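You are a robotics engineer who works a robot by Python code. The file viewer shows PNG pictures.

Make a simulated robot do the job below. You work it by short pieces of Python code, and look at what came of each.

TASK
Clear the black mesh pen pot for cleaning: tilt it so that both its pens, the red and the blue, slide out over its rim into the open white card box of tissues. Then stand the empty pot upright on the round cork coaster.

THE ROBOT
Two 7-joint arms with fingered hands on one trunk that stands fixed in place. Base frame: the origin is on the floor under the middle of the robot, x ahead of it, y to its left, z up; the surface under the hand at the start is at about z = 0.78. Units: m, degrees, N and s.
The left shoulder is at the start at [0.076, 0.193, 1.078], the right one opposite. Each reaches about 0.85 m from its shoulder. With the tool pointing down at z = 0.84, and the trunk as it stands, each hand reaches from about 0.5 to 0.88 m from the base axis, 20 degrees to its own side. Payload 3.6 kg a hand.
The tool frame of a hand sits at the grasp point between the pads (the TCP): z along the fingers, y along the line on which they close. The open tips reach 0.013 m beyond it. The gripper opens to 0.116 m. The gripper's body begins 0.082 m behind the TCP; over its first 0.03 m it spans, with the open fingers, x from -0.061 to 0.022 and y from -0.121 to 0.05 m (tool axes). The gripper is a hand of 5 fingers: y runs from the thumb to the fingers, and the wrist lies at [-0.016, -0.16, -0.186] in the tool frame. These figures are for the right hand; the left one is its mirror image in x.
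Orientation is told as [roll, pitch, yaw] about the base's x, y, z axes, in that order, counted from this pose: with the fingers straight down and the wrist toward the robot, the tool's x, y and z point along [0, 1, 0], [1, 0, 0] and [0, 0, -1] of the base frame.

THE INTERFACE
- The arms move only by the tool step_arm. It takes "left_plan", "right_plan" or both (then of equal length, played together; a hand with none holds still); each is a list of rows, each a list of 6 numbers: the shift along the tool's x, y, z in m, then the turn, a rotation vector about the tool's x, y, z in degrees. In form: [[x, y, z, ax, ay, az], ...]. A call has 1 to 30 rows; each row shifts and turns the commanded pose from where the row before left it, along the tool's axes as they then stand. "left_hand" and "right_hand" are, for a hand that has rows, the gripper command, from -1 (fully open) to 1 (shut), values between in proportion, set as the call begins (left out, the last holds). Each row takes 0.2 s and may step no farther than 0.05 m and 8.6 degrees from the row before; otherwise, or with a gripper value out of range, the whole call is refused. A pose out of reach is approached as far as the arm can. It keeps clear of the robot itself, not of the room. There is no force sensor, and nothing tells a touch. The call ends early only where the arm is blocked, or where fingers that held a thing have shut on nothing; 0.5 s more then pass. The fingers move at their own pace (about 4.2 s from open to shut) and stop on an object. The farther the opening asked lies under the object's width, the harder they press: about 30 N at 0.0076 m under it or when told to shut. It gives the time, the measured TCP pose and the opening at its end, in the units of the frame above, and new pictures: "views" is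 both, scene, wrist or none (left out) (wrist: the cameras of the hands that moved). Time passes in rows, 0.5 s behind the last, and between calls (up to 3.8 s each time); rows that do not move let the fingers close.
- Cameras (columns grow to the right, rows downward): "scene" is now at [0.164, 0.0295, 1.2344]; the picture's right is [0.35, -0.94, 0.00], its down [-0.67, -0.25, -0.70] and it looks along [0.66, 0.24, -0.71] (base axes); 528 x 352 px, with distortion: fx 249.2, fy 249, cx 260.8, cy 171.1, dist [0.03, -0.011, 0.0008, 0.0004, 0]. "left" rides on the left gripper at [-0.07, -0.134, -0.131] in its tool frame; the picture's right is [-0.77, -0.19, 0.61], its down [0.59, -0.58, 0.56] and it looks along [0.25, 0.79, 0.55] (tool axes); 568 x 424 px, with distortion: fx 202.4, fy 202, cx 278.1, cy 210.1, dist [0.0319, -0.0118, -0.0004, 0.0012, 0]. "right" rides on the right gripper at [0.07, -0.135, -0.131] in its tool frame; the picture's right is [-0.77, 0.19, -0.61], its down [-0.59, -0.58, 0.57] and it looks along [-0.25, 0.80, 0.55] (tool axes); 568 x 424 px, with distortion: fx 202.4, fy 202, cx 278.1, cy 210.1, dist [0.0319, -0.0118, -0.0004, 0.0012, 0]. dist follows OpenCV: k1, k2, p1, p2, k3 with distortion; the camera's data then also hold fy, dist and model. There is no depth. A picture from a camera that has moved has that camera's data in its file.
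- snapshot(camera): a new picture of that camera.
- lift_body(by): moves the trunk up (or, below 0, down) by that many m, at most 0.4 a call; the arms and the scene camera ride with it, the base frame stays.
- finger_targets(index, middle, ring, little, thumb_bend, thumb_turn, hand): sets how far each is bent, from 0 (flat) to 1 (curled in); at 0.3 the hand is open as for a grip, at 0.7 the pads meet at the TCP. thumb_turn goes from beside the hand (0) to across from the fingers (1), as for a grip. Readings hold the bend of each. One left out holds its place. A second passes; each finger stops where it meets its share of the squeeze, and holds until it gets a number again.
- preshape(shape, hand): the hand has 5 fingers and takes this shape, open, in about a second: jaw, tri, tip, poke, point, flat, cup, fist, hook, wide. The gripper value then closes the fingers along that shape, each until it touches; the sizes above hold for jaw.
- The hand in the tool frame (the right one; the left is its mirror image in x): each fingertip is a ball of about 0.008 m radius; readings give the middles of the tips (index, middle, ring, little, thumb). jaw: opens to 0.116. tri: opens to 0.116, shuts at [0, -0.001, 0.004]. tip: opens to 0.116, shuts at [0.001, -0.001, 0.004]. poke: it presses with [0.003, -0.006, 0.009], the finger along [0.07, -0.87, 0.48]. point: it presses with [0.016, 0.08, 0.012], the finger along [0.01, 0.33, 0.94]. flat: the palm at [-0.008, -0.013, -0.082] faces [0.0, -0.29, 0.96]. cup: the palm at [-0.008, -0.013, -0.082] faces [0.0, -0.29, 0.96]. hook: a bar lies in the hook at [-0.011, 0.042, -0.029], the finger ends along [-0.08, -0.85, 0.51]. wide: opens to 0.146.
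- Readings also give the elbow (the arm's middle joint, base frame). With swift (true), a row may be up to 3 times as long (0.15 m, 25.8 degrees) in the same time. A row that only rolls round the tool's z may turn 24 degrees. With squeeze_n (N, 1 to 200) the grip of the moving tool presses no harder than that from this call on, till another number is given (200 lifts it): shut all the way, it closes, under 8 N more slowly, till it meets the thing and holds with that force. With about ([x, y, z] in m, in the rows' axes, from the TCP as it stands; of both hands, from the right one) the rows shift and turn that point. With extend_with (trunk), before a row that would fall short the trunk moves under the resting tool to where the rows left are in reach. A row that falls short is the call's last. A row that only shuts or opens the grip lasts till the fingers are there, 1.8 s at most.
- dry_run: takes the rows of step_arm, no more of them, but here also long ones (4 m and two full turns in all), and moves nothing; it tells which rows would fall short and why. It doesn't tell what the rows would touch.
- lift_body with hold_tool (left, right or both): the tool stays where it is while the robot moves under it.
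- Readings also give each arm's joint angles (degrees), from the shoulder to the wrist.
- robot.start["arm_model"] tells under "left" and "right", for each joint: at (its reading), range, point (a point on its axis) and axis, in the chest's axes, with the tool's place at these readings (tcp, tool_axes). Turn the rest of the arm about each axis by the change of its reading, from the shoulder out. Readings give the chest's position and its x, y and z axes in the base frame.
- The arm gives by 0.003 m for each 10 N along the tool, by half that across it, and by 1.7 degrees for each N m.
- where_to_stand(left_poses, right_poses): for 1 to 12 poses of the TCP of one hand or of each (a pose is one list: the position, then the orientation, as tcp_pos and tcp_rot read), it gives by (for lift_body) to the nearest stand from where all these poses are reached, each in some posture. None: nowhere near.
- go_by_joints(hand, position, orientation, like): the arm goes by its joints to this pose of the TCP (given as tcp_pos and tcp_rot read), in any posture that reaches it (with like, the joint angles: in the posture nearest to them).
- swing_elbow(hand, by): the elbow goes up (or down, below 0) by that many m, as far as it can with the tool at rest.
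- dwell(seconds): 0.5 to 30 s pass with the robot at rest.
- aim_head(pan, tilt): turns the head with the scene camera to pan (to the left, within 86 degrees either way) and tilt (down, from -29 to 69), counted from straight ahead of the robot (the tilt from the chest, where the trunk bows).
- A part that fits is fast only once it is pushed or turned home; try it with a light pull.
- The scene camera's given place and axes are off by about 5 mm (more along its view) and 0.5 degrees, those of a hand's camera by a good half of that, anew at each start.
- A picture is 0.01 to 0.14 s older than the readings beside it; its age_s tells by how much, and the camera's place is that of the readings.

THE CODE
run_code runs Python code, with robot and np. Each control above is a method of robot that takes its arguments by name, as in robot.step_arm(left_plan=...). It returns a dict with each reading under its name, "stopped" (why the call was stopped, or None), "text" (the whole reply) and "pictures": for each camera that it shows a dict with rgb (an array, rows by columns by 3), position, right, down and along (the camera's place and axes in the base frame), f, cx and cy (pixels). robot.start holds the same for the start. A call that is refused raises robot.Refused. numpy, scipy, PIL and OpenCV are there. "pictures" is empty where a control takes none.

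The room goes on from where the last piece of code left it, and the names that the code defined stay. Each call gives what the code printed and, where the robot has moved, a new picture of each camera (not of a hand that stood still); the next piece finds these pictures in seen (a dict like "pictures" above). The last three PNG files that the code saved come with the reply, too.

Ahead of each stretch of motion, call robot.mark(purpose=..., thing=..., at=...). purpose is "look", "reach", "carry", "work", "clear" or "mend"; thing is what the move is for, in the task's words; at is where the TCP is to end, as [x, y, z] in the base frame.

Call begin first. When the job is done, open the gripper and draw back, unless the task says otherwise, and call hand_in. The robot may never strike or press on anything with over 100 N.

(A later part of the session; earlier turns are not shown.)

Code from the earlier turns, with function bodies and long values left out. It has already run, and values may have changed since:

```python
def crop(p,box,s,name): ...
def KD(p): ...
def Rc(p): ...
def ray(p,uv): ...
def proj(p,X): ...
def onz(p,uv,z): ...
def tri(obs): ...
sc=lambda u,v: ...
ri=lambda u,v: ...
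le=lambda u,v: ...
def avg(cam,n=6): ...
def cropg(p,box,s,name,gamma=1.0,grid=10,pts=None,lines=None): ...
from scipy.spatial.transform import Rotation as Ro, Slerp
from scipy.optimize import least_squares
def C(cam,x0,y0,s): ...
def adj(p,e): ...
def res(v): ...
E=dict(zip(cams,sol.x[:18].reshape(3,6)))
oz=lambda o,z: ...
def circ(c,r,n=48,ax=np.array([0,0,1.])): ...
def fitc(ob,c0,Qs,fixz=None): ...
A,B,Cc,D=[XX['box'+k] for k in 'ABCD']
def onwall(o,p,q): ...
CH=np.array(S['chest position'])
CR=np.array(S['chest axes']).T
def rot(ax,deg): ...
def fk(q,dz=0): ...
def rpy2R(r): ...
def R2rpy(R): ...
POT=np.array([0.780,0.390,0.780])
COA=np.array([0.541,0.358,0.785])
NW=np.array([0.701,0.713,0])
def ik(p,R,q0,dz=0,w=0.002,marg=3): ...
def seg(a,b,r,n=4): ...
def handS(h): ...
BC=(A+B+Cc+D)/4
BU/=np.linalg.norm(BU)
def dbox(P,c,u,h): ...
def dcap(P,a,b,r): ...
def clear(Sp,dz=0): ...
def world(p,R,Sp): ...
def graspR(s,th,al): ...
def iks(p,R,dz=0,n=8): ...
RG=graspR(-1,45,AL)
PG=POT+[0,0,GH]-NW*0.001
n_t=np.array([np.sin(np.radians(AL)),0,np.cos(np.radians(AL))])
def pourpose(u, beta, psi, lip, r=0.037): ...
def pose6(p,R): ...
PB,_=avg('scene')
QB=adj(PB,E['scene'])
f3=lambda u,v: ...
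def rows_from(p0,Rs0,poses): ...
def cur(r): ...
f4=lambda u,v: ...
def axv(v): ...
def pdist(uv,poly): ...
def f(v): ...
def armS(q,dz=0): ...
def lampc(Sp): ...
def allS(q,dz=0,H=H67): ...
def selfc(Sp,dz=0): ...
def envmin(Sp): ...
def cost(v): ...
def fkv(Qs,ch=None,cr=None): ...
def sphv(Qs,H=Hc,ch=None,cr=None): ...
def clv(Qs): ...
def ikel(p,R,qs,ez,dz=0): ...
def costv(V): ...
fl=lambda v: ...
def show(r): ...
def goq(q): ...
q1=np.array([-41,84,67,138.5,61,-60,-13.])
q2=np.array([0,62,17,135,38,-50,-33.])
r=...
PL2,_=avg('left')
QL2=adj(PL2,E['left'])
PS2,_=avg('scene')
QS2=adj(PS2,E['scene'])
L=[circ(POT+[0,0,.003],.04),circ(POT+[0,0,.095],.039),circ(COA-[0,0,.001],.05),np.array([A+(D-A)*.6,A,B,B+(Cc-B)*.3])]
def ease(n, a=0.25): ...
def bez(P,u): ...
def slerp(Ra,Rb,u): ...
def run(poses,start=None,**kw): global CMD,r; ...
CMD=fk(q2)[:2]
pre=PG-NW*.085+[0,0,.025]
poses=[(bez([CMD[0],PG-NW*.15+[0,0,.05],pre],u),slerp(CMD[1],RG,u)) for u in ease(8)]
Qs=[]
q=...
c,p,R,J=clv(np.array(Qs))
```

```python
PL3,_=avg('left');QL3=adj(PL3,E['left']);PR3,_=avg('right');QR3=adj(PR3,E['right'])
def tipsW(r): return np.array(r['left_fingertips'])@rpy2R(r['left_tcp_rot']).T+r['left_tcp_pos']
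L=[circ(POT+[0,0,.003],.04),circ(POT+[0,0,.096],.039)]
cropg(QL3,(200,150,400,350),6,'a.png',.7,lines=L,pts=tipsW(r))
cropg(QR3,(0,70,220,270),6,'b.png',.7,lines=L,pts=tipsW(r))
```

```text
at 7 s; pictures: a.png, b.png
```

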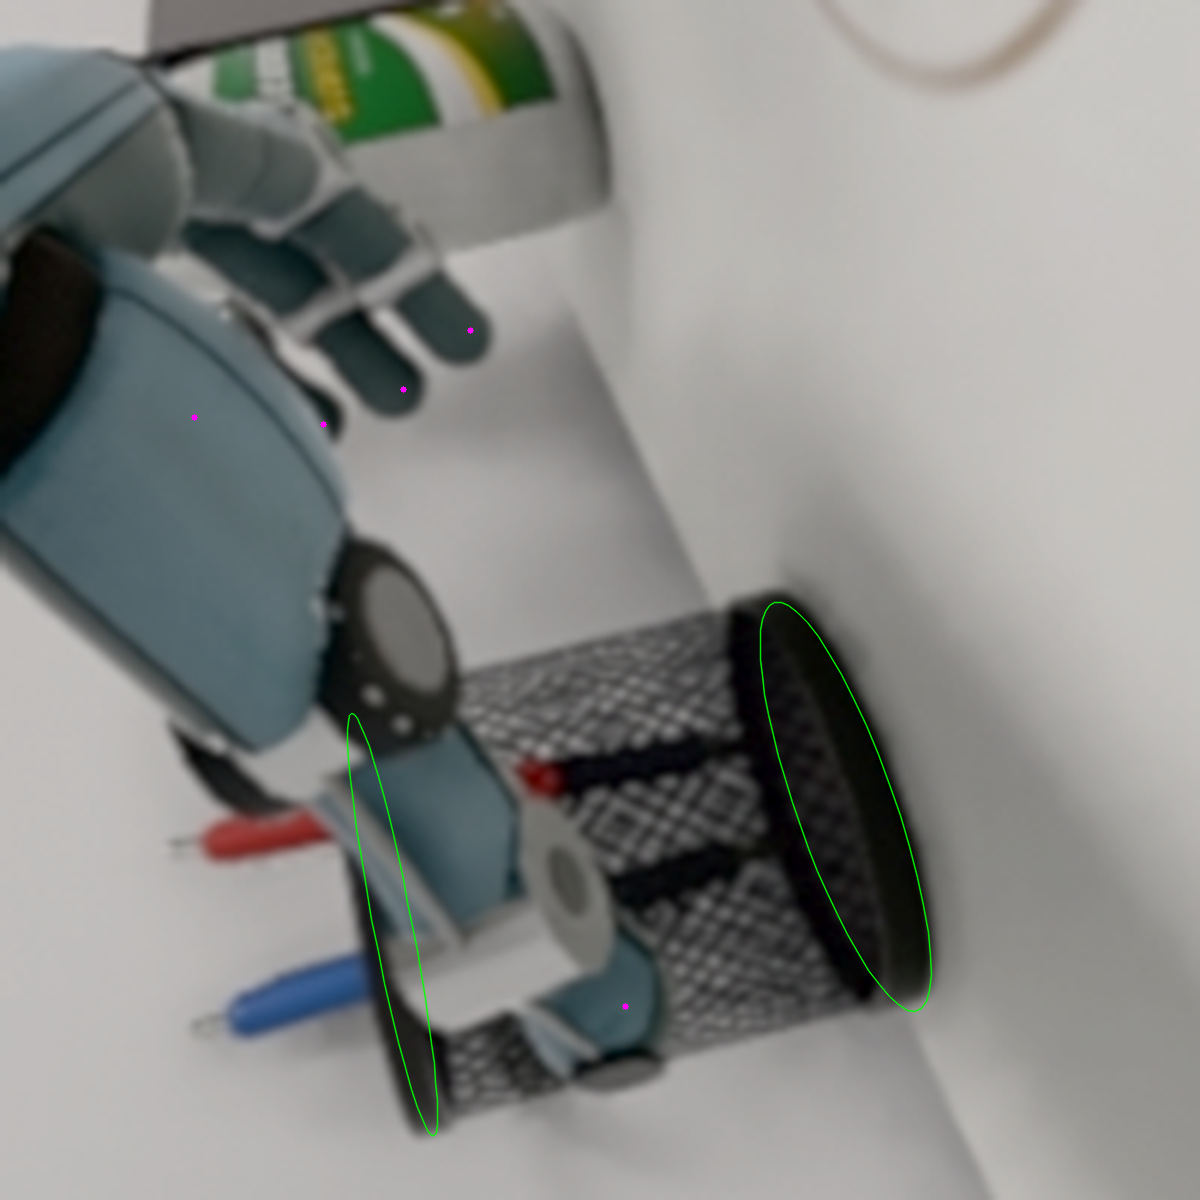

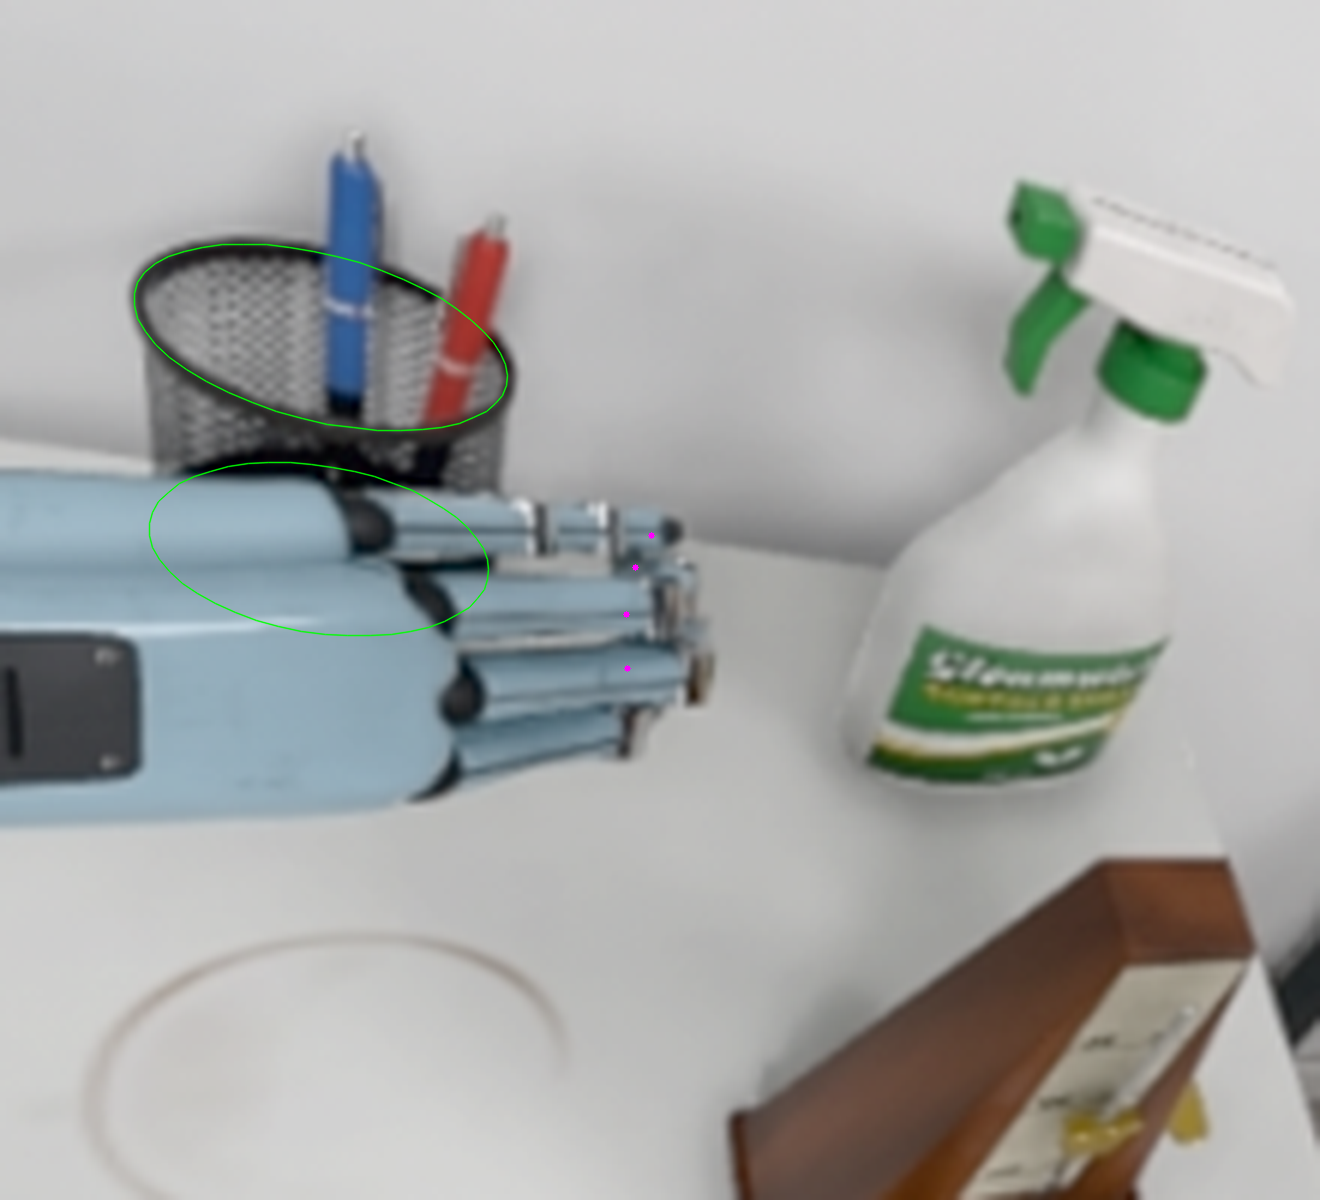

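```python
def intool(p,pos,R):
    q=dict(p);q['position']=R.T@(p['position']-pos)
    for k in ('right','down','along'): q[k]=R.T@p[k]
    return q
TR=intool(QR3,*cur(r));TS=intool(QB,np.array([0.4011,0.4457,1.1023]),rpy2R([0,.1,0]))
print(TR['position'],TS['position'])
def onx(p,uv,x):
    o,d=ray(p,uv);return o+d*(x-o[0])/d[0]
def onzz(p,uv,z): return onz(p,uv,z)
for nm,uv,z in [('lMCP',(365,525),-.088),('lPIP',(535,528),-.055),('lDIP',(605,530),-.036),('ltip',(660,532),-.021),('rMCP',(425,595),-.085),('rPIP',(660,608),-.055),('mMCP',(460,692),-.085),('mPIP',(695,678),-.055)]:
    print(nm,onz(TR,np.array([uv[0]/6-.5,70+uv[1]/6-.5]),z))
cropg(QB,(170,0,270,70),12,'a.png',.6)
for uv in [(640,5),(660,25),(680,45),(705,68)]: print(onx(TS,f3(*uv),.046))
cropg(QL2,(0,0,150,120),8,'b.png',.5)
```

```text
[ 0.1739 -0.0011 -0.5148] [-0.3772 -0.2538 -0.1345]
lMCP [ 0.0539  0.0045 -0.088 ]
lPIP [ 0.0505  0.0372 -0.055 ]
lDIP [ 0.048   0.0539 -0.036 ]
ltip [ 0.0461  0.0686 -0.021 ]
rMCP [ 0.0369  0.0152 -0.085 ]
rPIP [ 0.0317  0.0653 -0.055 ]
mMCP [ 0.0113  0.0222 -0.085 ]
mPIP [ 0.0103  0.0751 -0.055 ]
[ 0.046   0.0245 -0.0563]
[ 0.046   0.0364 -0.0455]
[ 0.046   0.0492 -0.034 ]
[ 0.046   0.0665 -0.0196]
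at 7 s; pictures: a.png, b.png
```

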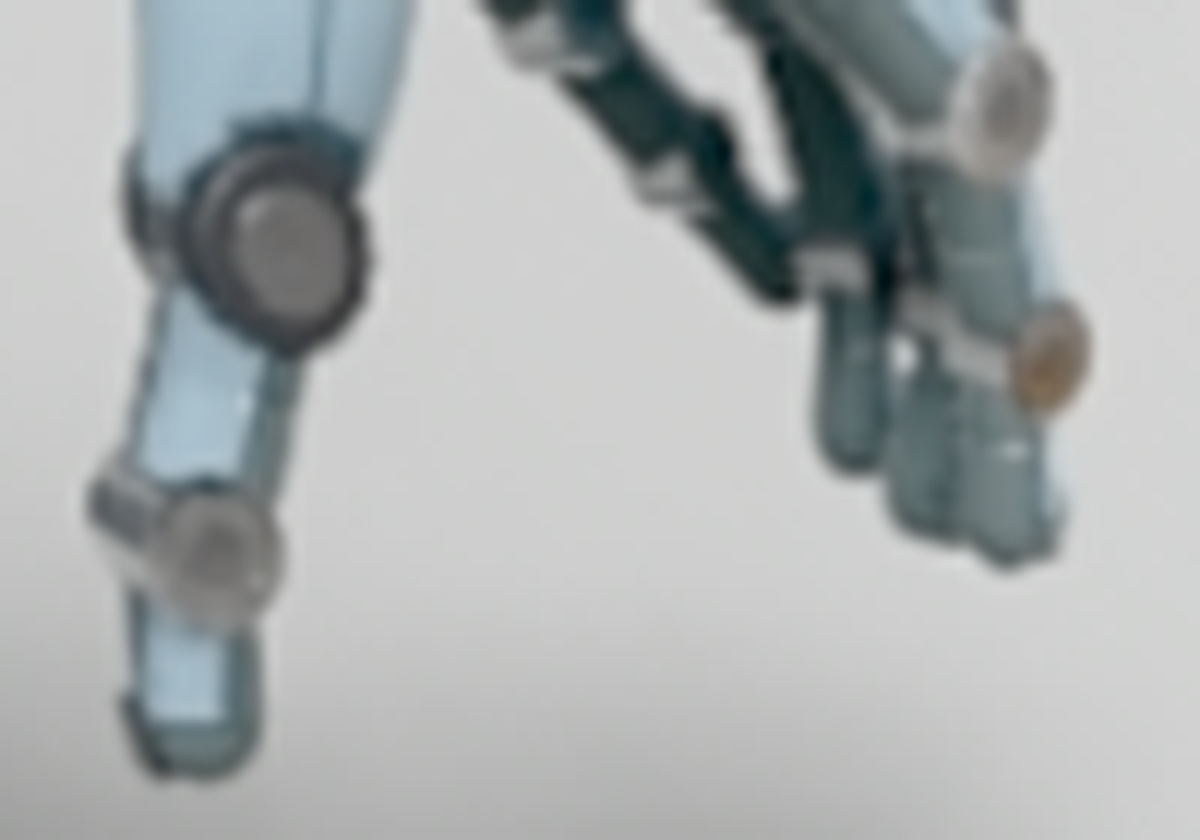

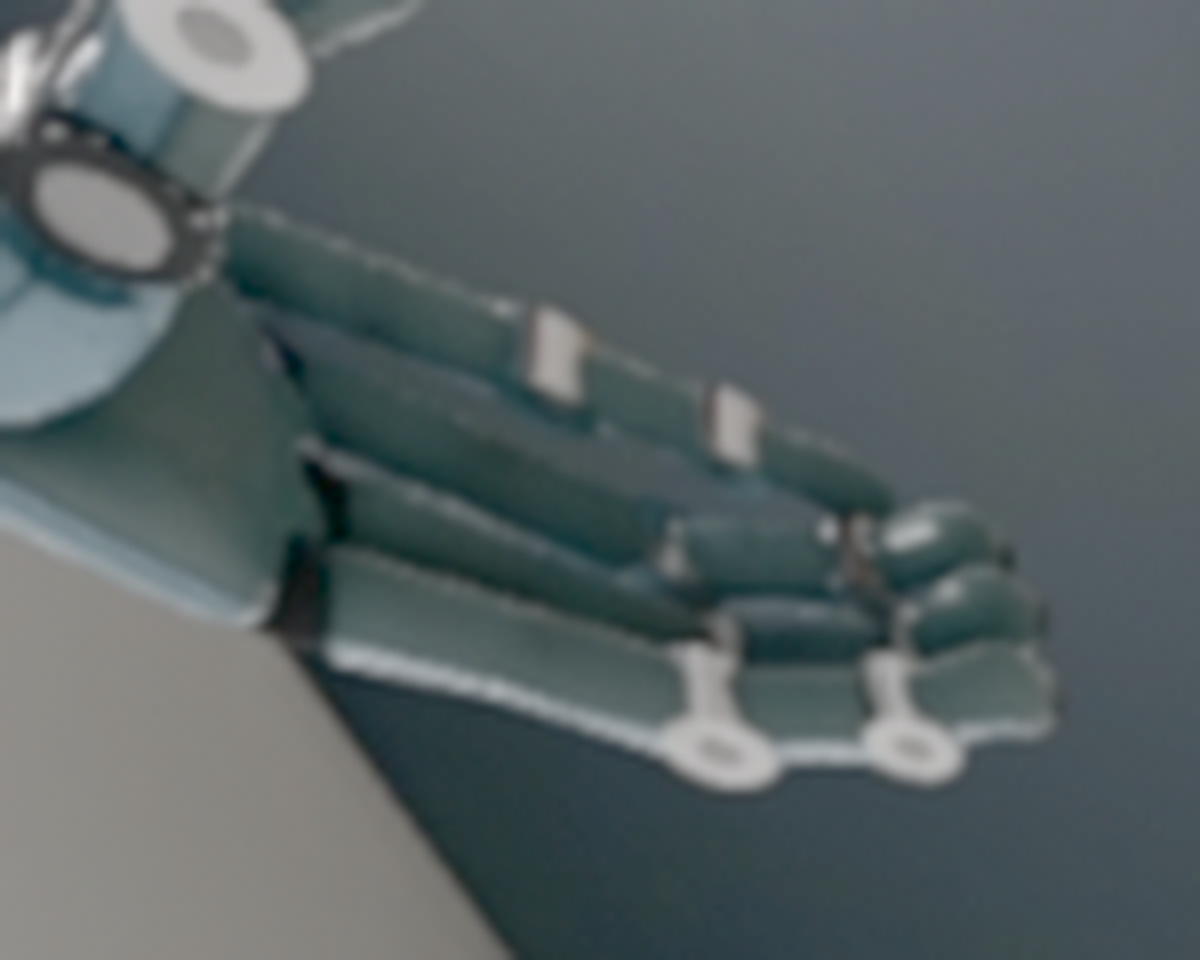

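```python
POT=np.array([0.7808,0.3895,0.780]);PH=0.099;GH=0.052
PG=POT+[0,0,GH]-NW*0.004
robot.mark(purpose="reach",thing="black mesh pen pot",at=fl(PG))
p0=CMD[0];tgt=PG+[-.0005,.0003,.0012]
poses=[(p0+(tgt-p0)*u,RG) for u in ease(5,.35)]
run(poses,squeeze_n=18)
if r['stopped'] is None and np.linalg.norm(cur(r)[0]-PG)<.004:
    r=robot.finger_targets(hand='left',index=.52,middle=.52,ring=.52,thumb_bend=.52);show(r);print(r['left_fingertips'])
```

```text
{'stopped': None, 'time': 8.4, 'left_tcp_pos': [0.7788, 0.388, 0.8335], 'left_tcp_rot': [60.1, 0.0, -45.0], 'left_finger_gap': 0.1161, 'left_bend': [0.3, 0.3, 0.3, 0.3, 0.3, 0.98], 'left_joint angles': [47.7, 58.9, -32.5, 69.5, 54.4, -17.0, -53.3], 'left_elbow': [0.2683, 0.4193, 0.9677], 'chest position': [0.0568, -0.0003, 1.0822]}
err [0.0013 0.0011 0.0003] [ 0.0707 -0.0707  0.    ]
{'stopped': None, 'time': 9.6, 'left_tcp_pos': [0.7785, 0.3877, 0.8333], 'left_tcp_rot': [59.9, 0.1, -45.0], 'left_finger_gap': 0.0866, 'left_bend': [0.44, 0.47, 0.45, 0.3, 0.37, 0.97], 'left_joint angles': [47.7, 58.9, -32.4, 69.6, 54.3, -17.1, -53.2], 'left_elbow': [0.2697, 0.4223, 0.9677], 'chest position': [0.0567, -0.0003, 1.0822]}
[[-0.0086, 0.0451, 0.0095], [0.0081, 0.0397, 0.0083], [0.0267, 0.0434, 0.0041], [0.0447, 0.0665, -0.0207], [-0.0012, -0.0559, 0.0056]]
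at 10 s; pictures: scene, left
```

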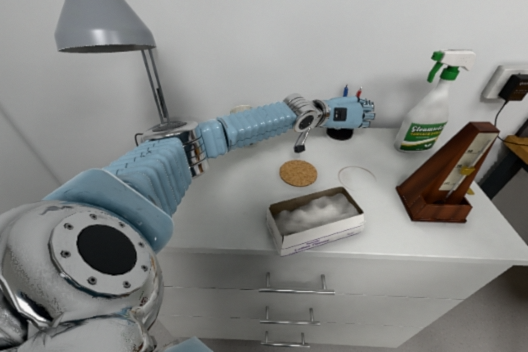

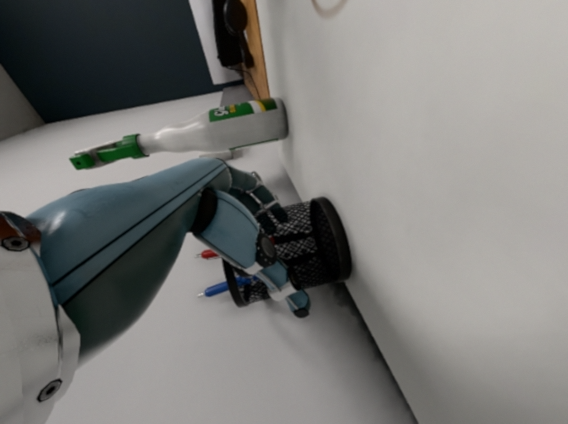

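```python
PL4,_=avg('left');QL4=adj(PL4,E['left']);PR4,_=avg('right');QR4=adj(PR4,E['right'])
print(_['text'])
L=[circ(POT+[0,0,.002],.04),circ(POT+[0,0,.097],.039)]
cropg(QL4,(190,160,370,330),7,'a.png',.55,lines=L,pts=tipsW(r))
cropg(QR4,(0,70,130,200),9,'b.png',.6,lines=L,pts=tipsW(r))
print(robot.dry_run(left_plan=[[0,0,0,0,0,0]])['text']);print(tipsW(r))
```

```text
taken
every row is in reach
left fingertips at the last pose, as now bent (base frame): [[0.812, 0.357, 0.821], [0.814, 0.367, 0.837], [0.821, 0.368, 0.855], [0.828, 0.344, 0.881], [0.741, 0.43, 0.829]]
[[0.8131 0.3586 0.821 ]
 [0.8145 0.3676 0.8361]
 [0.8212 0.369  0.8543]
 [0.8288 0.3438 0.8822]
 [0.742  0.4302 0.8296]]
at 10 s; pictures: scene, a.png, b.png
```

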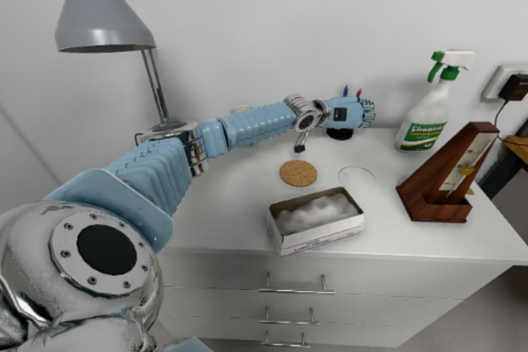

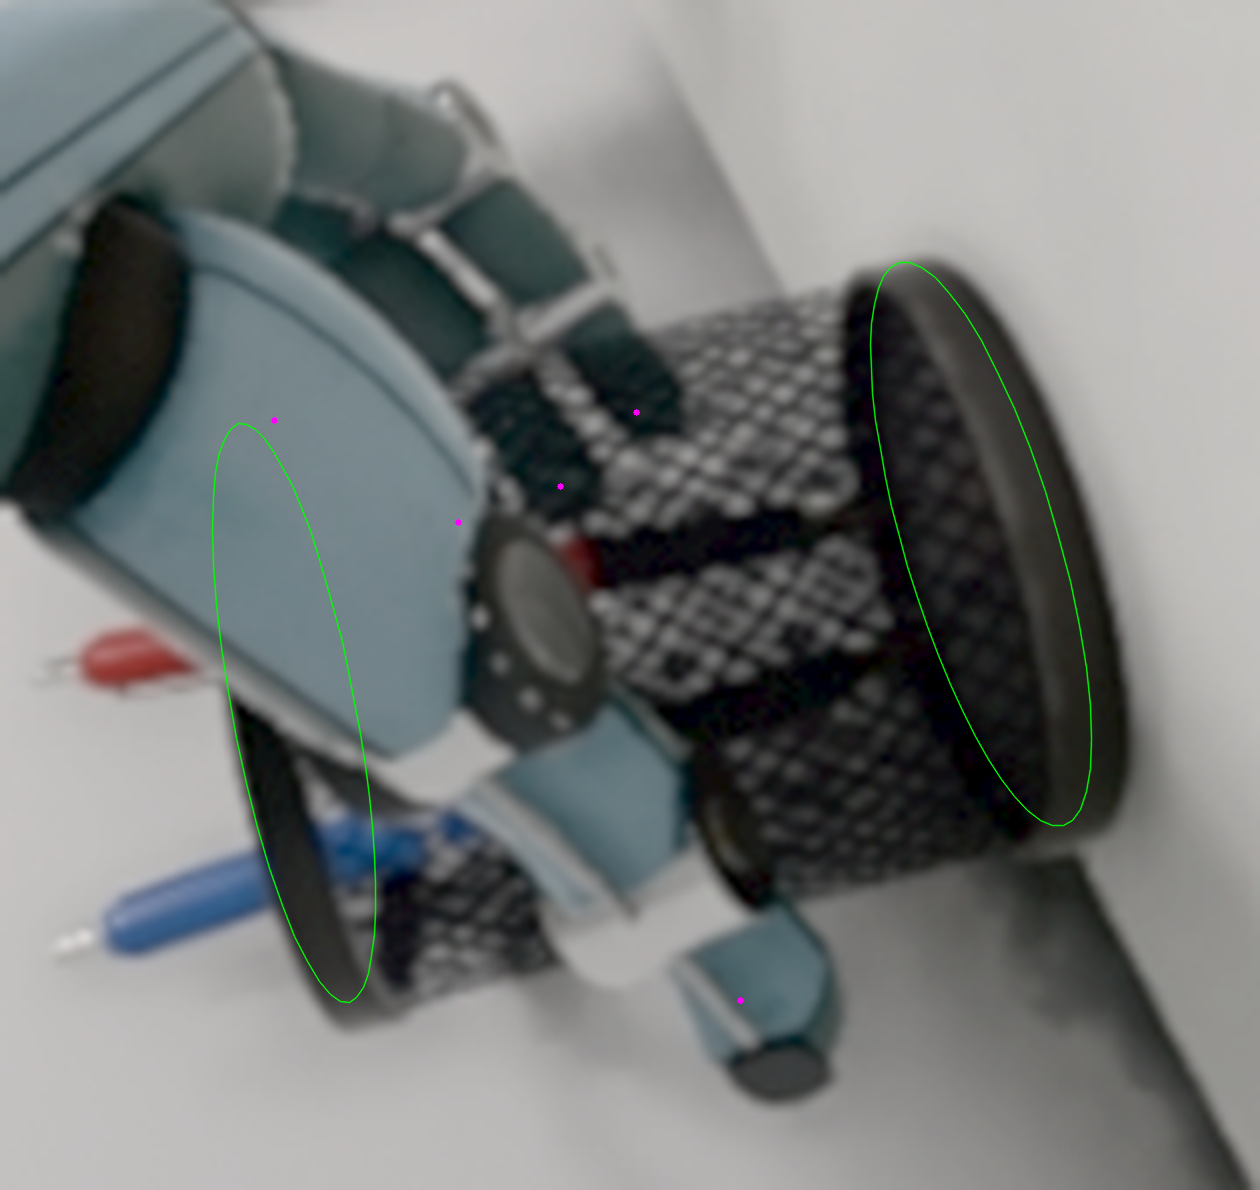

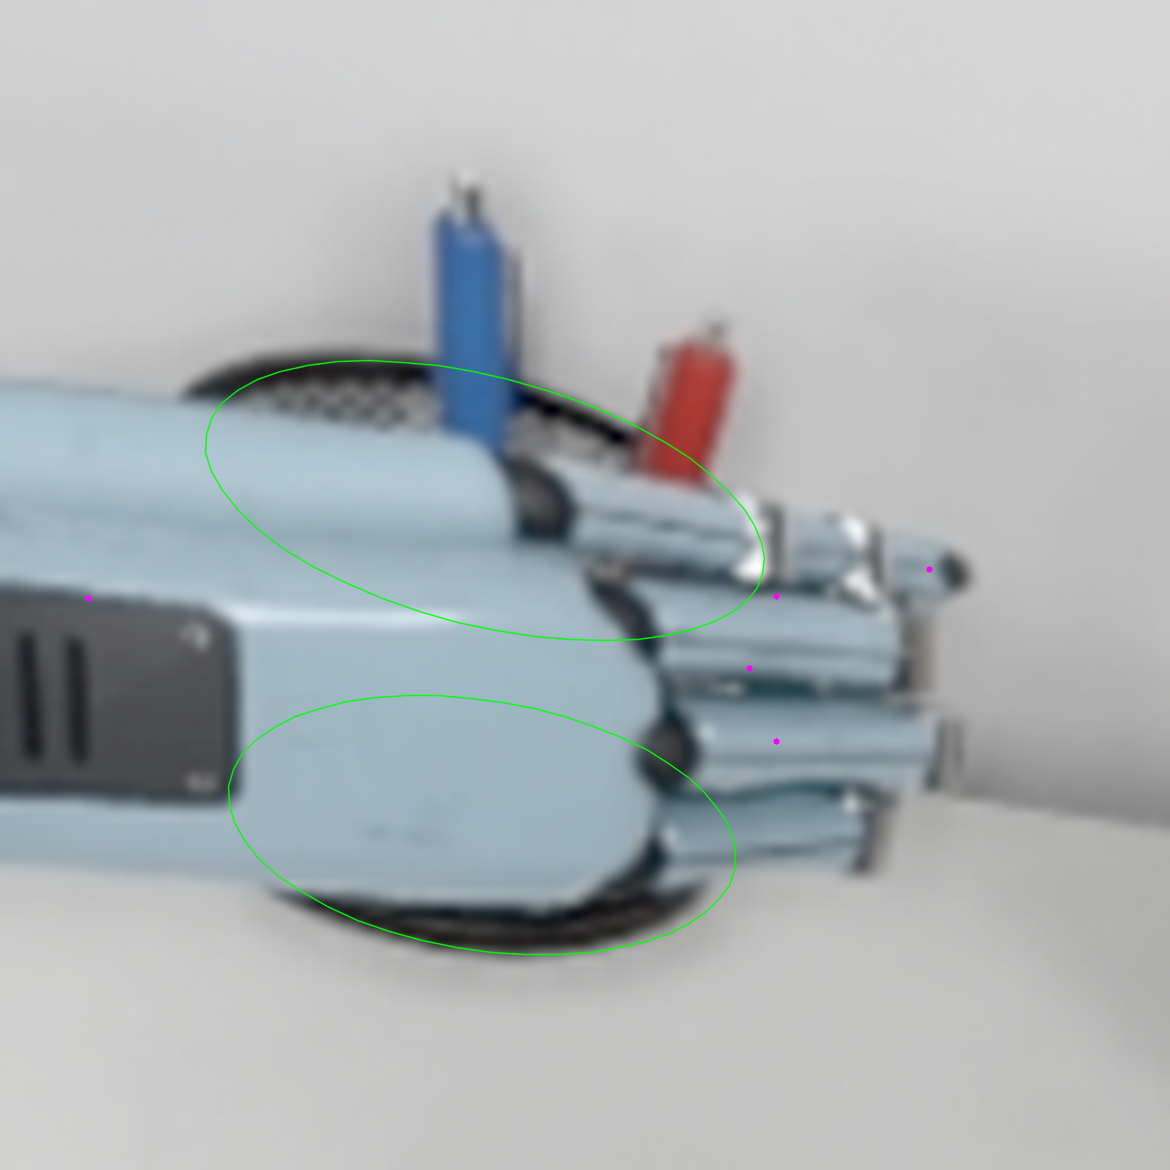

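```python
TL4=intool(QL4,*cur(r));GRASP=cur(r)
g7=lambda u,v:np.array([190+u/7-.5,160+v/7-.5])
basepts=[g7(*x) for x in [(930,258),(985,300),(1050,420),(1100,560),(1128,700),(1125,790),(1095,838)]]
rimpts=[g7(*x) for x in [(225,710),(250,830),(295,960),(345,1028)]]
sidepts=[g7(*x) for x in [(660,327),(830,286),(430,1000),(820,897),(980,857)]]
def potfit(TL,basepts,rimpts,sidepts):
    def unpack(v):
        a=Ro.from_rotvec(v[3]*np.array([0,1,0])+v[4]*n_t).apply(a_t0);return v[:3],a
    def f(v):
        b,a=unpack(v);pb=proj(TL,circ(b+a*.0005,.04,200,a));pr=proj(TL,circ(b+a*(PH-.0005),.04,200,a));out=[pdist(u,pb) for u in basepts]+[pdist(u,pr) for u in rimpts]
        for u in sidepts:
            o,d=ray(TL,u);n=np.cross(d,a);out.append((abs((b-o)@n)/np.linalg.norm(n)-v[5])*1000)
        return out
    s=least_squares(f,np.r_[GRASP[1].T@(POT-GRASP[0])+[0,-.004,0],0,0,.038],x_scale=[.001]*3+[.01]*2+[.001]);return (*unpack(s.x),s.x[5],s.fun.round(1))
a_t0=RG.T@[0,0,1]
b,a,rb,fun=potfit(TL4,basepts,rimpts,sidepts);print(b,a,rb,fun);print('world',GRASP[0]+GRASP[1]@b,GRASP[1]@a)
a_t=a_t0.copy();base_t=GRASP[1].T@(POT-GRASP[0])+[0,-.005,0];rim_t=base_t+a_t*PH;print(base_t,rim_t)
def jacstep(q,p,R,ch,cr):
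    for it in range(4):
        Qs=np.tile(q,(8,1));Qs[1:]+=np.eye(7)*.01;pp,RR,J=fkv(Qs,ch,cr)
        Jm=np.c_[(pp[1:]-pp[0]),Ro.from_matrix(RR[1:]@RR[0].T).as_rotvec()].T/.01
        e=np.r_[p-pp[0],Ro.from_matrix(R@RR[0].T).as_rotvec()];q=q+np.linalg.pinv(Jm)@e
    return q
def chest(dz,unbow):
    # unbow: share of the 10.7 degree bow that is gone, about a hip 0.33 m under the chest
    Rb=Ro.from_rotvec([0,-np.radians(10.7*unbow),0]).as_matrix();hip=CH-CR[:,2]*.33
    return hip+Rb@(CH-hip)+[0,0,dz],Rb@CR
def simul(q,poses,chs,sub=3):
    out=[];pl,Rl,_=[x[0] for x in fkv(q[None],*chs[0])]
    for (p,R),c in zip(poses,chs):
        for u in np.linspace(0,1,sub+1)[1:]: q=jacstep(q,pl+(p-pl)*u,slerp(Rl,R,u),*c)
        pl,Rl=p,R;out.append(q)
    return np.array(out)
HG=handS(.05);HG=np.r_[HG,seg([.045,.066,-.02],[.05,0,-.082],.008,5)]
def potS(): return np.c_[np.vstack([circ(base_t+a_t*h,.037,16,a_t) for h in (.003,.05,.096)]),np.full(51,.003)]
def report(Qs,chs,step=1):
    for q,c in list(zip(Qs,chs))[::-1][::step][::-1]:
        P,rr,p,R,J=sphv(q[None],np.r_[HG,potS()],*c);Sp=np.c_[P[0],rr];dz=c[0][2]-CH[2];cl=clear(Sp,dz);cl['lamp']=round(float(lampc(Sp)),3)
        print(p[0].round(3),'tilt',round(np.degrees(np.arccos((R[0]@a_t)[2]))),q.round(),'el',J[0,3].round(2),'wr',J[0,5].round(2),{k:v for k,v in cl.items() if v<.06})
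def hd(h): return np.array([np.cos(np.radians(h)),np.sin(np.radians(h)),0])
def potR(h,tilt,psi): return pourpose(hd(h),tilt-90,psi,np.zeros(3))[1]
print(R2rpy(potR(20,0,25)),R2rpy(potR(70,0,25)))
qn=np.array(r['left_joint angles'])
for ub in (0,1):
    mid=np.array([.56,.28,.93]);poses=[(bez([CMD[0],CMD[0]+[-.02,-.02,.08],mid],u),potR(20+40*u*u,30*u*u,25)) for u in np.linspace(0,1,7)[1:]];chs=[chest(0,0)]*6
    poses+=[poses[-1]]*4;chs+=[chest(.18*u,ub*u) for u in (.25,.5,.75,1)]
    pe=pourpose(BU,-15,25,np.r_[BC[:2],.875]-BU*.01)[0]
    poses+=[(mid+(pe-mid)*u,potR(60+95.4*u,30+45*u,25)) for u in np.linspace(0,1,9)[1:]]
    poses+=[pourpose(BU,b,25,np.r_[BC[:2],z]+BU*s) for b,s,z in [(0,-.01,.86),(15,0,.852),(30,.01,.85),(45,.02,.85),(45,-.04,.87),(40,-.085,.86)]];chs+=[chs[-1]]*14
    report(simul(qn,poses,chs),chs,2);print()
```

```text
[-0.0469 -0.0025  0.0291] [ 0.8711  0.0052 -0.4911] 0.03948166651438129 [ 0.3  0.2  0.3  0.   0.2  0.1  0.7  0.2  0.1  0.1  0.3  0.2  0.3 -0.1 -0.2 -0.1]
world [0.7778 0.3907 0.7781] [0.0134 0.0035 0.9999]
[-0.0447 -0.0046  0.0292] [ 0.0411 -0.0046 -0.0203]
[ 60.   0. -45.] [60.  0.  5.]
[0.744 0.366 0.88 ] tilt 3 [ 43.  59. -21.  86.  38. -37. -36.] el [0.25 0.43 0.96] wr [0.53 0.36 1.  ] {'wall': 0.044, 'table': 0.044}
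[0.672 0.331 0.912] tilt 13 [ 44.  59. -16. 107.  30. -69. -15.] el [0.25 0.43 0.96] wr [0.48 0.29 1.06] {}
[0.56 0.28 0.93] tilt 30 [  50.   53.  -14.  123.   32. -110.   11.] el [0.29 0.4  0.96] wr [0.43 0.21 1.13] {'box': 0.056}
[0.56 0.28 0.93] tilt 30 [ 39.  51. -19. 122.  23. -99.  14.] el [0.25 0.41 1.01] wr [0.43 0.21 1.13] {'box': 0.056}
[0.56 0.28 0.93] tilt 30 [ 31.  48. -25. 116.  13. -87.  16.] el [0.22 0.4  1.06] wr [0.43 0.21 1.13] {'box': 0.056, 'lamp': 0.055}
[0.545 0.262 0.922] tilt 41 [  35.   38.  -21.  111.   11. -103.   32.] el [0.24 0.35 1.04] wr [0.46 0.19 1.14] {'box': 0.027}
[0.529 0.243 0.915] tilt 52 [  35.   30.  -15.  109.    8. -113.   49.] el [0.24 0.32 1.02] wr [0.46 0.18 1.14] {'box': 0.013}
[0.514 0.225 0.907] tilt 64 [  31.   21.   -9.  112.    1. -117.   68.] el [0.23 0.28 0.99] wr [0.45 0.18 1.14] {'box': 0.011, 'body': 0.058}
[0.498 0.207 0.9  ] tilt 75 [  26.   12.   -7.  117.  -11. -118.   88.] el [0.19 0.24 0.97] wr [0.42 0.15 1.13] {'box': 0.016, 'body': 0.043}
[0.472 0.219 0.9  ] tilt 105 [ -2.  11.  -2. 134.  -4. -79.  95.] el [0.03 0.25 0.95] wr [0.3  0.21 1.07] {'box': 0.012, 'body': 0.034}
[0.427 0.239 0.909] tilt 135 [-26.  12.   1. 128.   7. -22. 100.] el [-0.1   0.25  1.  ] wr [0.19 0.26 0.98] {'box': 0.011, 'body': 0.033}
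[0.527 0.194 0.918] tilt 130 [ -5.   4.  -1. 123.  -3. -43.  98.] el [0.01 0.22 0.95] wr [0.3  0.21 1.01] {'box': 0.021, 'body': 0.022}

[0.744 0.366 0.88 ] tilt 3 [ 43.  59. -21.  86.  38. -37. -36.] el [0.25 0.43 0.96] wr [0.53 0.36 1.  ] {'wall': 0.044, 'table': 0.044}
[0.672 0.331 0.912] tilt 13 [ 44.  59. -16. 107.  30. -69. -15.] el [0.25 0.43 0.96] wr [0.48 0.29 1.06] {}
[0.56 0.28 0.93] tilt 30 [  50.   53.  -14.  123.   32. -110.   11.] el [0.29 0.4  0.96] wr [0.43 0.21 1.13] {'box': 0.056}
[0.56 0.28 0.93] tilt 30 [ 38.  49. -23. 114.  22. -95.  12.] el [0.23 0.4  1.02] wr [0.43 0.21 1.13] {'box': 0.056}
[0.56 0.28 0.93] tilt 30 [ 31.  43. -31. 100.  14. -80.  13.] el [0.19 0.38 1.08] wr [0.43 0.21 1.13] {'box': 0.056}
[0.545 0.262 0.922] tilt 41 [ 34.  34. -26.  95.  12. -95.  30.] el [0.22 0.33 1.07] wr [0.46 0.19 1.14] {'box': 0.027}
[0.529 0.243 0.915] tilt 52 [  34.   27.  -19.   92.    8. -104.   48.] el [0.22 0.3  1.05] wr [0.46 0.18 1.14] {'box': 0.013, 'body': 0.054}
[0.514 0.225 0.907] tilt 64 [  30.   20.  -12.   96.    2. -109.   68.] el [0.2  0.28 1.03] wr [0.45 0.18 1.14] {'box': 0.011, 'body': 0.044}
[0.498 0.207 0.9  ] tilt 75 [  24.   12.  -10.  102.   -8. -111.   90.] el [0.17 0.24 1.  ] wr [0.42 0.15 1.13] {'box': 0.016, 'body': 0.032}
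[0.472 0.219 0.9  ] tilt 105 [ -2.  12.  -5. 122.  -4. -78.  96.] el [0.03 0.26 0.96] wr [0.3  0.21 1.07] {'box': 0.012, 'body': 0.037}
[0.427 0.239 0.909] tilt 135 [-25.  13.  -1. 120.   5. -27. 101.] el [-0.1   0.26  0.98] wr [0.19 0.26 0.98] {'box': 0.011, 'body': 0.045}
[0.527 0.194 0.918] tilt 130 [ -5.   5.  -2. 111.  -3. -42. 100.] el [0.01 0.22 0.96] wr [0.3  0.21 1.01] {'box': 0.021, 'body': 0.026}
at 10 s; pictures: none, as the robot has not moved
```

```python
base_t=np.array([-0.0455,-0.0035,0.029]);rim_t=base_t+a_t*PH
def hpsi(R):
    a=R@a_t;dn=R.T@[0,0,-1];return np.round([np.degrees(np.arctan2(a[1],a[0])),np.degrees(np.arccos(np.clip(a[2],-1,1))),np.degrees(np.arctan2(dn[1],dn@n_t))])
PSI=28
pe,Re=pourpose(BU,0,PSI,np.r_[BC[:2],.868]-BU*.01)
print(Ro.from_matrix(Re@RG.T).as_rotvec(degrees=True),[hpsi(slerp(RG,Re,u)) for u in np.linspace(.1,1,10)])
for ub in (0,1):
  for mid,um in [(np.array([.58,.30,.92]),.3),(np.array([.55,.27,.93]),.5)]:
    poses=[(bez([CMD[0],CMD[0]+[-.02,-.02,.08],mid],u),slerp(RG,Re,um*u*u)) for u in np.linspace(0,1,7)[1:]];chs=[chest(0,0)]*6
    poses+=[poses[-1]]*4;chs+=[chest(.17*u,ub*u) for u in (.25,.5,.75,1)]
    poses+=[(mid+(pe-mid)*u,slerp(RG,Re,um+(1-um)*u)) for u in np.linspace(0,1,9)[1:]]
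    poses+=[pourpose(BU,b,PSI,np.r_[BC[:2],z]+BU*s) for b,s,z in [(8,-.01,.86),(15,0,.852),(30,.01,.85),(45,.02,.85),(45,-.04,.87),(40,-.085,.86)]];chs+=[chs[-1]]*14
    report(simul(qn,poses,chs),chs,2);print()
```

```text
[-110.0032    7.3051  103.0608] [array([ 91.,  11., -36.]), array([ 97.,  22., -31.]), array([102.,  33., -25.]), array([108.,  43., -20.]), array([114.,  53., -13.]), array([121.,  63.,  -7.]), array([128.,  71.,   1.]), array([136.,  79.,   9.]), array([145.,  85.,  18.]), array([155.,  90.,  28.])]
[0.747 0.368 0.878] tilt 4 [ 41.  59. -19.  86.  39. -31. -37.] el [0.25 0.43 0.95] wr [0.53 0.37 0.99] {'wall': 0.042, 'table': 0.042}
[0.681 0.339 0.907] tilt 15 [ 32.  54.  -6. 107.  24. -53. -15.] el [0.21 0.43 0.92] wr [0.46 0.32 1.02] {}
[0.58 0.3  0.92] tilt 33 [ 26.  45.   0. 132.  12. -83.   8.] el [0.2  0.4  0.87] wr [0.37 0.25 1.05] {'table': 0.043, 'box': 0.05}
[0.58 0.3  0.92] tilt 33 [ 17.  39.  -4. 127.   2. -69.  10.] el [0.15 0.38 0.92] wr [0.37 0.25 1.05] {'box': 0.05}
[0.58 0.3  0.92] tilt 33 [ 10.  34.  -8. 117.  -8. -54.  13.] el [0.11 0.36 0.99] wr [0.37 0.25 1.05] {'box': 0.05}
[0.557 0.277 0.916] tilt 51 [ 12.  19.  -4. 121. -14. -69.  25.] el [0.12 0.29 0.95] wr [0.37 0.22 1.07] {'box': 0.026, 'body': 0.049}
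[0.535 0.255 0.913] tilt 67 [ 14.   7.   1. 124. -19. -82.  37.] el [0.13 0.22 0.94] wr [0.37 0.19 1.09] {'box': 0.019, 'body': 0.03}
[0.512 0.232 0.909] tilt 81 [ 16.  -4.   7. 126. -22. -92.  49.] el [0.13 0.17 0.94] wr [0.37 0.19 1.11] {'box': 0.028, 'body': 0.013}
[0.49  0.209 0.905] tilt 90 [  19.  -15.   14.  129.  -23. -100.   62.] el [0.14 0.11 0.95] wr [0.36 0.19 1.12] {'box': 0.023, 'body': -0.01}
[0.471 0.218 0.9  ] tilt 105 [  4. -18.  17. 135.  -6. -82.  62.] el [0.07 0.1  0.95] wr [0.3  0.22 1.08] {'box': 0.012, 'body': -0.057}
[0.426 0.238 0.908] tilt 135 [-21. -13.  19. 130.  44. -41.  48.] el [-0.06  0.13  0.97] wr [0.19 0.27 0.98] {'box': 0.008, 'body': -0.032}
[0.527 0.193 0.918] tilt 130 [  0. -22.  20. 125.  17. -51.  57.] el [0.05 0.09 0.95] wr [0.3  0.22 1.01] {'box': 0.019, 'body': -0.08}

[0.743 0.365 0.88 ] tilt 6 [ 40.  57. -17.  87.  36. -34. -33.] el [0.24 0.43 0.94] wr [0.52 0.36 0.99] {'wall': 0.046, 'table': 0.042}
[0.667 0.326 0.912] tilt 24 [ 33.  47.  -3. 112.  17. -64.  -5.] el [0.23 0.4  0.89] wr [0.46 0.29 1.03] {}
[0.55 0.27 0.93] tilt 53 [  36.   31.    0.  136.    1. -109.   26.] el [0.25 0.33 0.85] wr [0.37 0.21 1.08] {'table': 0.023, 'box': 0.033}
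[0.55 0.27 0.93] tilt 53 [ 23.  29.  -4. 132.  -5. -93.  30.] el [0.18 0.33 0.9 ] wr [0.37 0.21 1.08] {'box': 0.033}
[0.55 0.27 0.93] tilt 53 [ 14.  26.  -9. 124. -13. -77.  35.] el [0.13 0.32 0.97] wr [0.37 0.21 1.08] {'box': 0.033}
[0.535 0.255 0.924] tilt 65 [ 15.  17.  -6. 126. -15. -86.  44.] el [0.13 0.28 0.95] wr [0.37 0.19 1.1 ] {'box': 0.028, 'body': 0.047}
[0.52  0.24  0.918] tilt 75 [ 16.   9.  -2. 126. -17. -93.  53.] el [0.14 0.24 0.94] wr [0.37 0.19 1.11] {'box': 0.03, 'body': 0.034}
[0.505 0.225 0.912] tilt 84 [ 16.   1.   3. 128. -18. -99.  62.] el [0.14 0.2  0.94] wr [0.37 0.19 1.11] {'box': 0.032, 'body': 0.022}
[0.49  0.209 0.905] tilt 90 [  17.   -6.    9.  129.  -18. -103.   71.] el [0.14 0.16 0.94] wr [0.36 0.19 1.12] {'box': 0.023, 'body': 0.01}
[0.471 0.218 0.9  ] tilt 105 [  2.  -9.  12. 135.  -4. -82.  71.] el [0.05 0.15 0.94] wr [0.3  0.22 1.08] {'box': 0.012, 'body': -0.021}
[0.426 0.238 0.908] tilt 135 [-24.  -3.  12. 130.  38. -34.  61.] el [-0.08  0.18  0.98] wr [0.19 0.27 0.98] {'box': 0.008, 'body': 0.008}
[0.527 0.193 0.918] tilt 130 [ -2. -14.  14. 125.  14. -49.  67.] el [0.03 0.12 0.95] wr [0.3  0.22 1.01] {'box': 0.019, 'body': -0.051}

[0.747 0.368 0.878] tilt 4 [ 41.  59. -19.  86.  39. -31. -37.] el [0.25 0.43 0.95] wr [0.53 0.37 0.99] {'wall': 0.042, 'table': 0.042}
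[0.681 0.339 0.907] tilt 15 [ 32.  54.  -6. 107.  24. -53. -15.] el [0.21 0.43 0.92] wr [0.46 0.32 1.02] {}
[0.58 0.3  0.92] tilt 33 [ 26.  45.   0. 132.  12. -83.   8.] el [0.2  0.4  0.87] wr [0.37 0.25 1.05] {'table': 0.043, 'box': 0.05}
[0.58 0.3  0.92] tilt 33 [ 17.  38.  -8. 120.   2. -66.  10.] el [0.14 0.38 0.93] wr [0.37 0.25 1.05] {'box': 0.05}
[0.58 0.3  0.92] tilt 33 [ 11.  31. -13. 103.  -7. -50.  13.] el [0.1  0.35 1.  ] wr [0.37 0.25 1.05] {'box': 0.05}
[0.557 0.277 0.916] tilt 51 [ 11.  18.  -7. 107. -14. -65.  25.] el [0.11 0.28 0.97] wr [0.37 0.22 1.07] {'box': 0.026, 'body': 0.043}
[0.535 0.255 0.913] tilt 67 [ 13.   6.  -1. 110. -19. -77.  38.] el [0.11 0.22 0.96] wr [0.37 0.19 1.09] {'box': 0.019, 'body': 0.024}
[0.512 0.232 0.909] tilt 81 [ 15.  -4.   6. 112. -22. -88.  52.] el [0.12 0.17 0.96] wr [0.37 0.19 1.11] {'box': 0.028, 'body': 0.006}
[0.49  0.209 0.905] tilt 90 [ 16. -13.  15. 115. -23. -95.  65.] el [0.12 0.12 0.97] wr [0.36 0.19 1.12] {'box': 0.023, 'body': -0.02}
[0.471 0.218 0.9  ] tilt 105 [  3. -16.  17. 123.  -8. -79.  64.] el [0.06 0.12 0.96] wr [0.3  0.22 1.08] {'box': 0.012, 'body': -0.052}
[0.426 0.238 0.908] tilt 135 [-20. -12.  18. 122.  37. -42.  52.] el [-0.06  0.14  0.96] wr [0.19 0.27 0.98] {'box': 0.008, 'body': -0.026}
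[0.527 0.193 0.918] tilt 130 [  0. -19.  20. 113.  13. -49.  59.] el [0.04 0.1  0.96] wr [0.3  0.22 1.01] {'box': 0.019, 'body': -0.071}

[0.743 0.365 0.88 ] tilt 6 [ 40.  57. -17.  87.  36. -34. -33.] el [0.24 0.43 0.94] wr [0.52 0.36 0.99] {'wall': 0.046, 'table': 0.042}
[0.667 0.326 0.912] tilt 24 [ 33.  47.  -3. 112.  17. -64.  -5.] el [0.23 0.4  0.89] wr [0.46 0.29 1.03] {}
[0.55 0.27 0.93] tilt 53 [  36.   31.    0.  136.    1. -109.   26.] el [0.25 0.33 0.85] wr [0.37 0.21 1.08] {'table': 0.023, 'box': 0.033}
[0.55 0.27 0.93] tilt 53 [ 21.  28.  -7. 125.  -6. -89.  30.] el [0.17 0.32 0.91] wr [0.37 0.21 1.08] {'box': 0.033, 'body': 0.059}
[0.55 0.27 0.93] tilt 53 [ 13.  24. -12. 110. -12. -72.  35.] el [0.12 0.31 0.98] wr [0.37 0.21 1.08] {'box': 0.033, 'body': 0.052}
[0.535 0.255 0.924] tilt 65 [ 14.  16.  -8. 111. -14. -81.  45.] el [0.12 0.27 0.97] wr [0.37 0.19 1.1 ] {'box': 0.028, 'body': 0.04}
[0.52  0.24  0.918] tilt 75 [ 14.   9.  -3. 112. -16. -88.  54.] el [0.12 0.23 0.96] wr [0.37 0.19 1.11] {'box': 0.03, 'body': 0.028}
[0.505 0.225 0.912] tilt 84 [ 14.   1.   2. 113. -17. -94.  64.] el [0.12 0.2  0.96] wr [0.37 0.19 1.11] {'box': 0.032, 'body': 0.016}
[0.49  0.209 0.905] tilt 90 [ 15.  -5.   8. 115. -17. -98.  73.] el [0.12 0.16 0.96] wr [0.36 0.19 1.12] {'box': 0.023, 'body': 0.002}
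[0.471 0.218 0.9  ] tilt 105 [  1.  -8.  11. 123.  -6. -80.  73.] el [0.05 0.16 0.95] wr [0.3  0.22 1.08] {'box': 0.012, 'body': -0.015}
[0.426 0.238 0.908] tilt 135 [-22.  -3.  12. 122.  32. -37.  64.] el [-0.08  0.18  0.96] wr [0.19 0.27 0.98] {'box': 0.008, 'body': 0.019}
[0.527 0.193 0.918] tilt 130 [ -2. -12.  14. 113.  10. -47.  69.] el [0.03 0.13 0.95] wr [0.3  0.22 1.01] {'box': 0.019, 'body': -0.041}
at 10 s; pictures: none, as the robot has not moved
```

```python
mid=np.array([.585,.30,.925]);UM=.28;Rm=slerp(RG,Re,UM)
p0=CMD[0]
poses=[(bez([p0,p0+[-.03,-.03,.085],mid],u),slerp(RG,Re,UM*u*u)) for u in ease(12,.3)]
print(robot.dry_run(left_plan=rows_from(*CMD,poses))['text'])
robot.mark(purpose="carry",thing="black mesh pen pot",at=fl(pe))
run(poses);print(r['left_fingertips'])
```

```text
every row is in reach
left fingertips at the last pose, as now bent (base frame): [[0.63, 0.287, 0.923], [0.626, 0.303, 0.932], [0.63, 0.316, 0.946], [0.645, 0.314, 0.979], [0.533, 0.314, 0.907]]
{'stopped': None, 'time': 12.3, 'left_tcp_pos': [0.5848, 0.3002, 0.926], 'left_tcp_rot': [32.0, -13.2, -12.1], 'left_finger_gap': 0.0873, 'left_bend': [0.45, 0.47, 0.48, 0.3, 0.38, 0.97], 'left_joint angles': [26.7, 46.5, 0.0, 131.4, 13.7, -81.1, 7.1], 'left_elbow': [0.1971, 0.4066, 0.8773], 'chest position': [0.0567, -0.0003, 1.0822]}
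err [-0.0002  0.0002  0.001 ] [-0.176  -0.1015  0.0469]
[[-0.0082, 0.0434, 0.0062], [0.009, 0.0406, 0.0066], [0.0264, 0.0401, 0.0007], [0.0447, 0.0665, -0.0207], [-0.0015, -0.0595, 0.0034]]
at 12 s; pictures: scene, left
```

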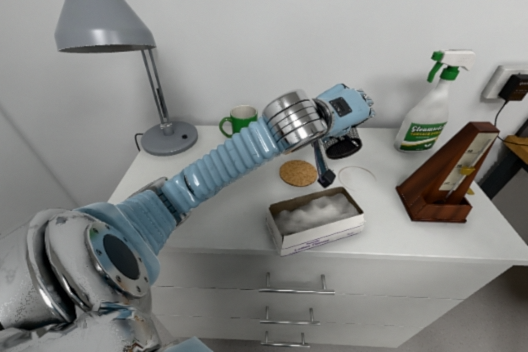

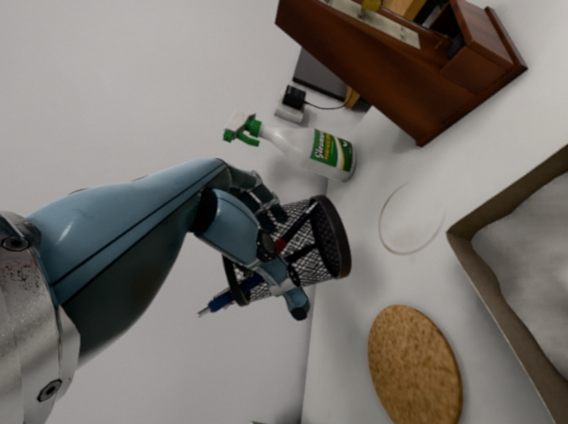

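```python
PL5,_=avg('left');QL5=adj(PL5,E['left']);TL5=intool(QL5,*cur(r))
def potL(b,a): return [circ(b+a*.0005,.04,48,a),circ(b+a*(PH-.0005),.04,48,a)]
cropg(TL5,(190,160,370,330),7,'a.png',.55,lines=potL(b,a),pts=np.array(r['left_fingertips']))
PR5,_=avg('right');cropg(PR5,(0,60,240,424),3,'b.png',.7)
```

```text
at 12 s; pictures: a.png, b.png
```

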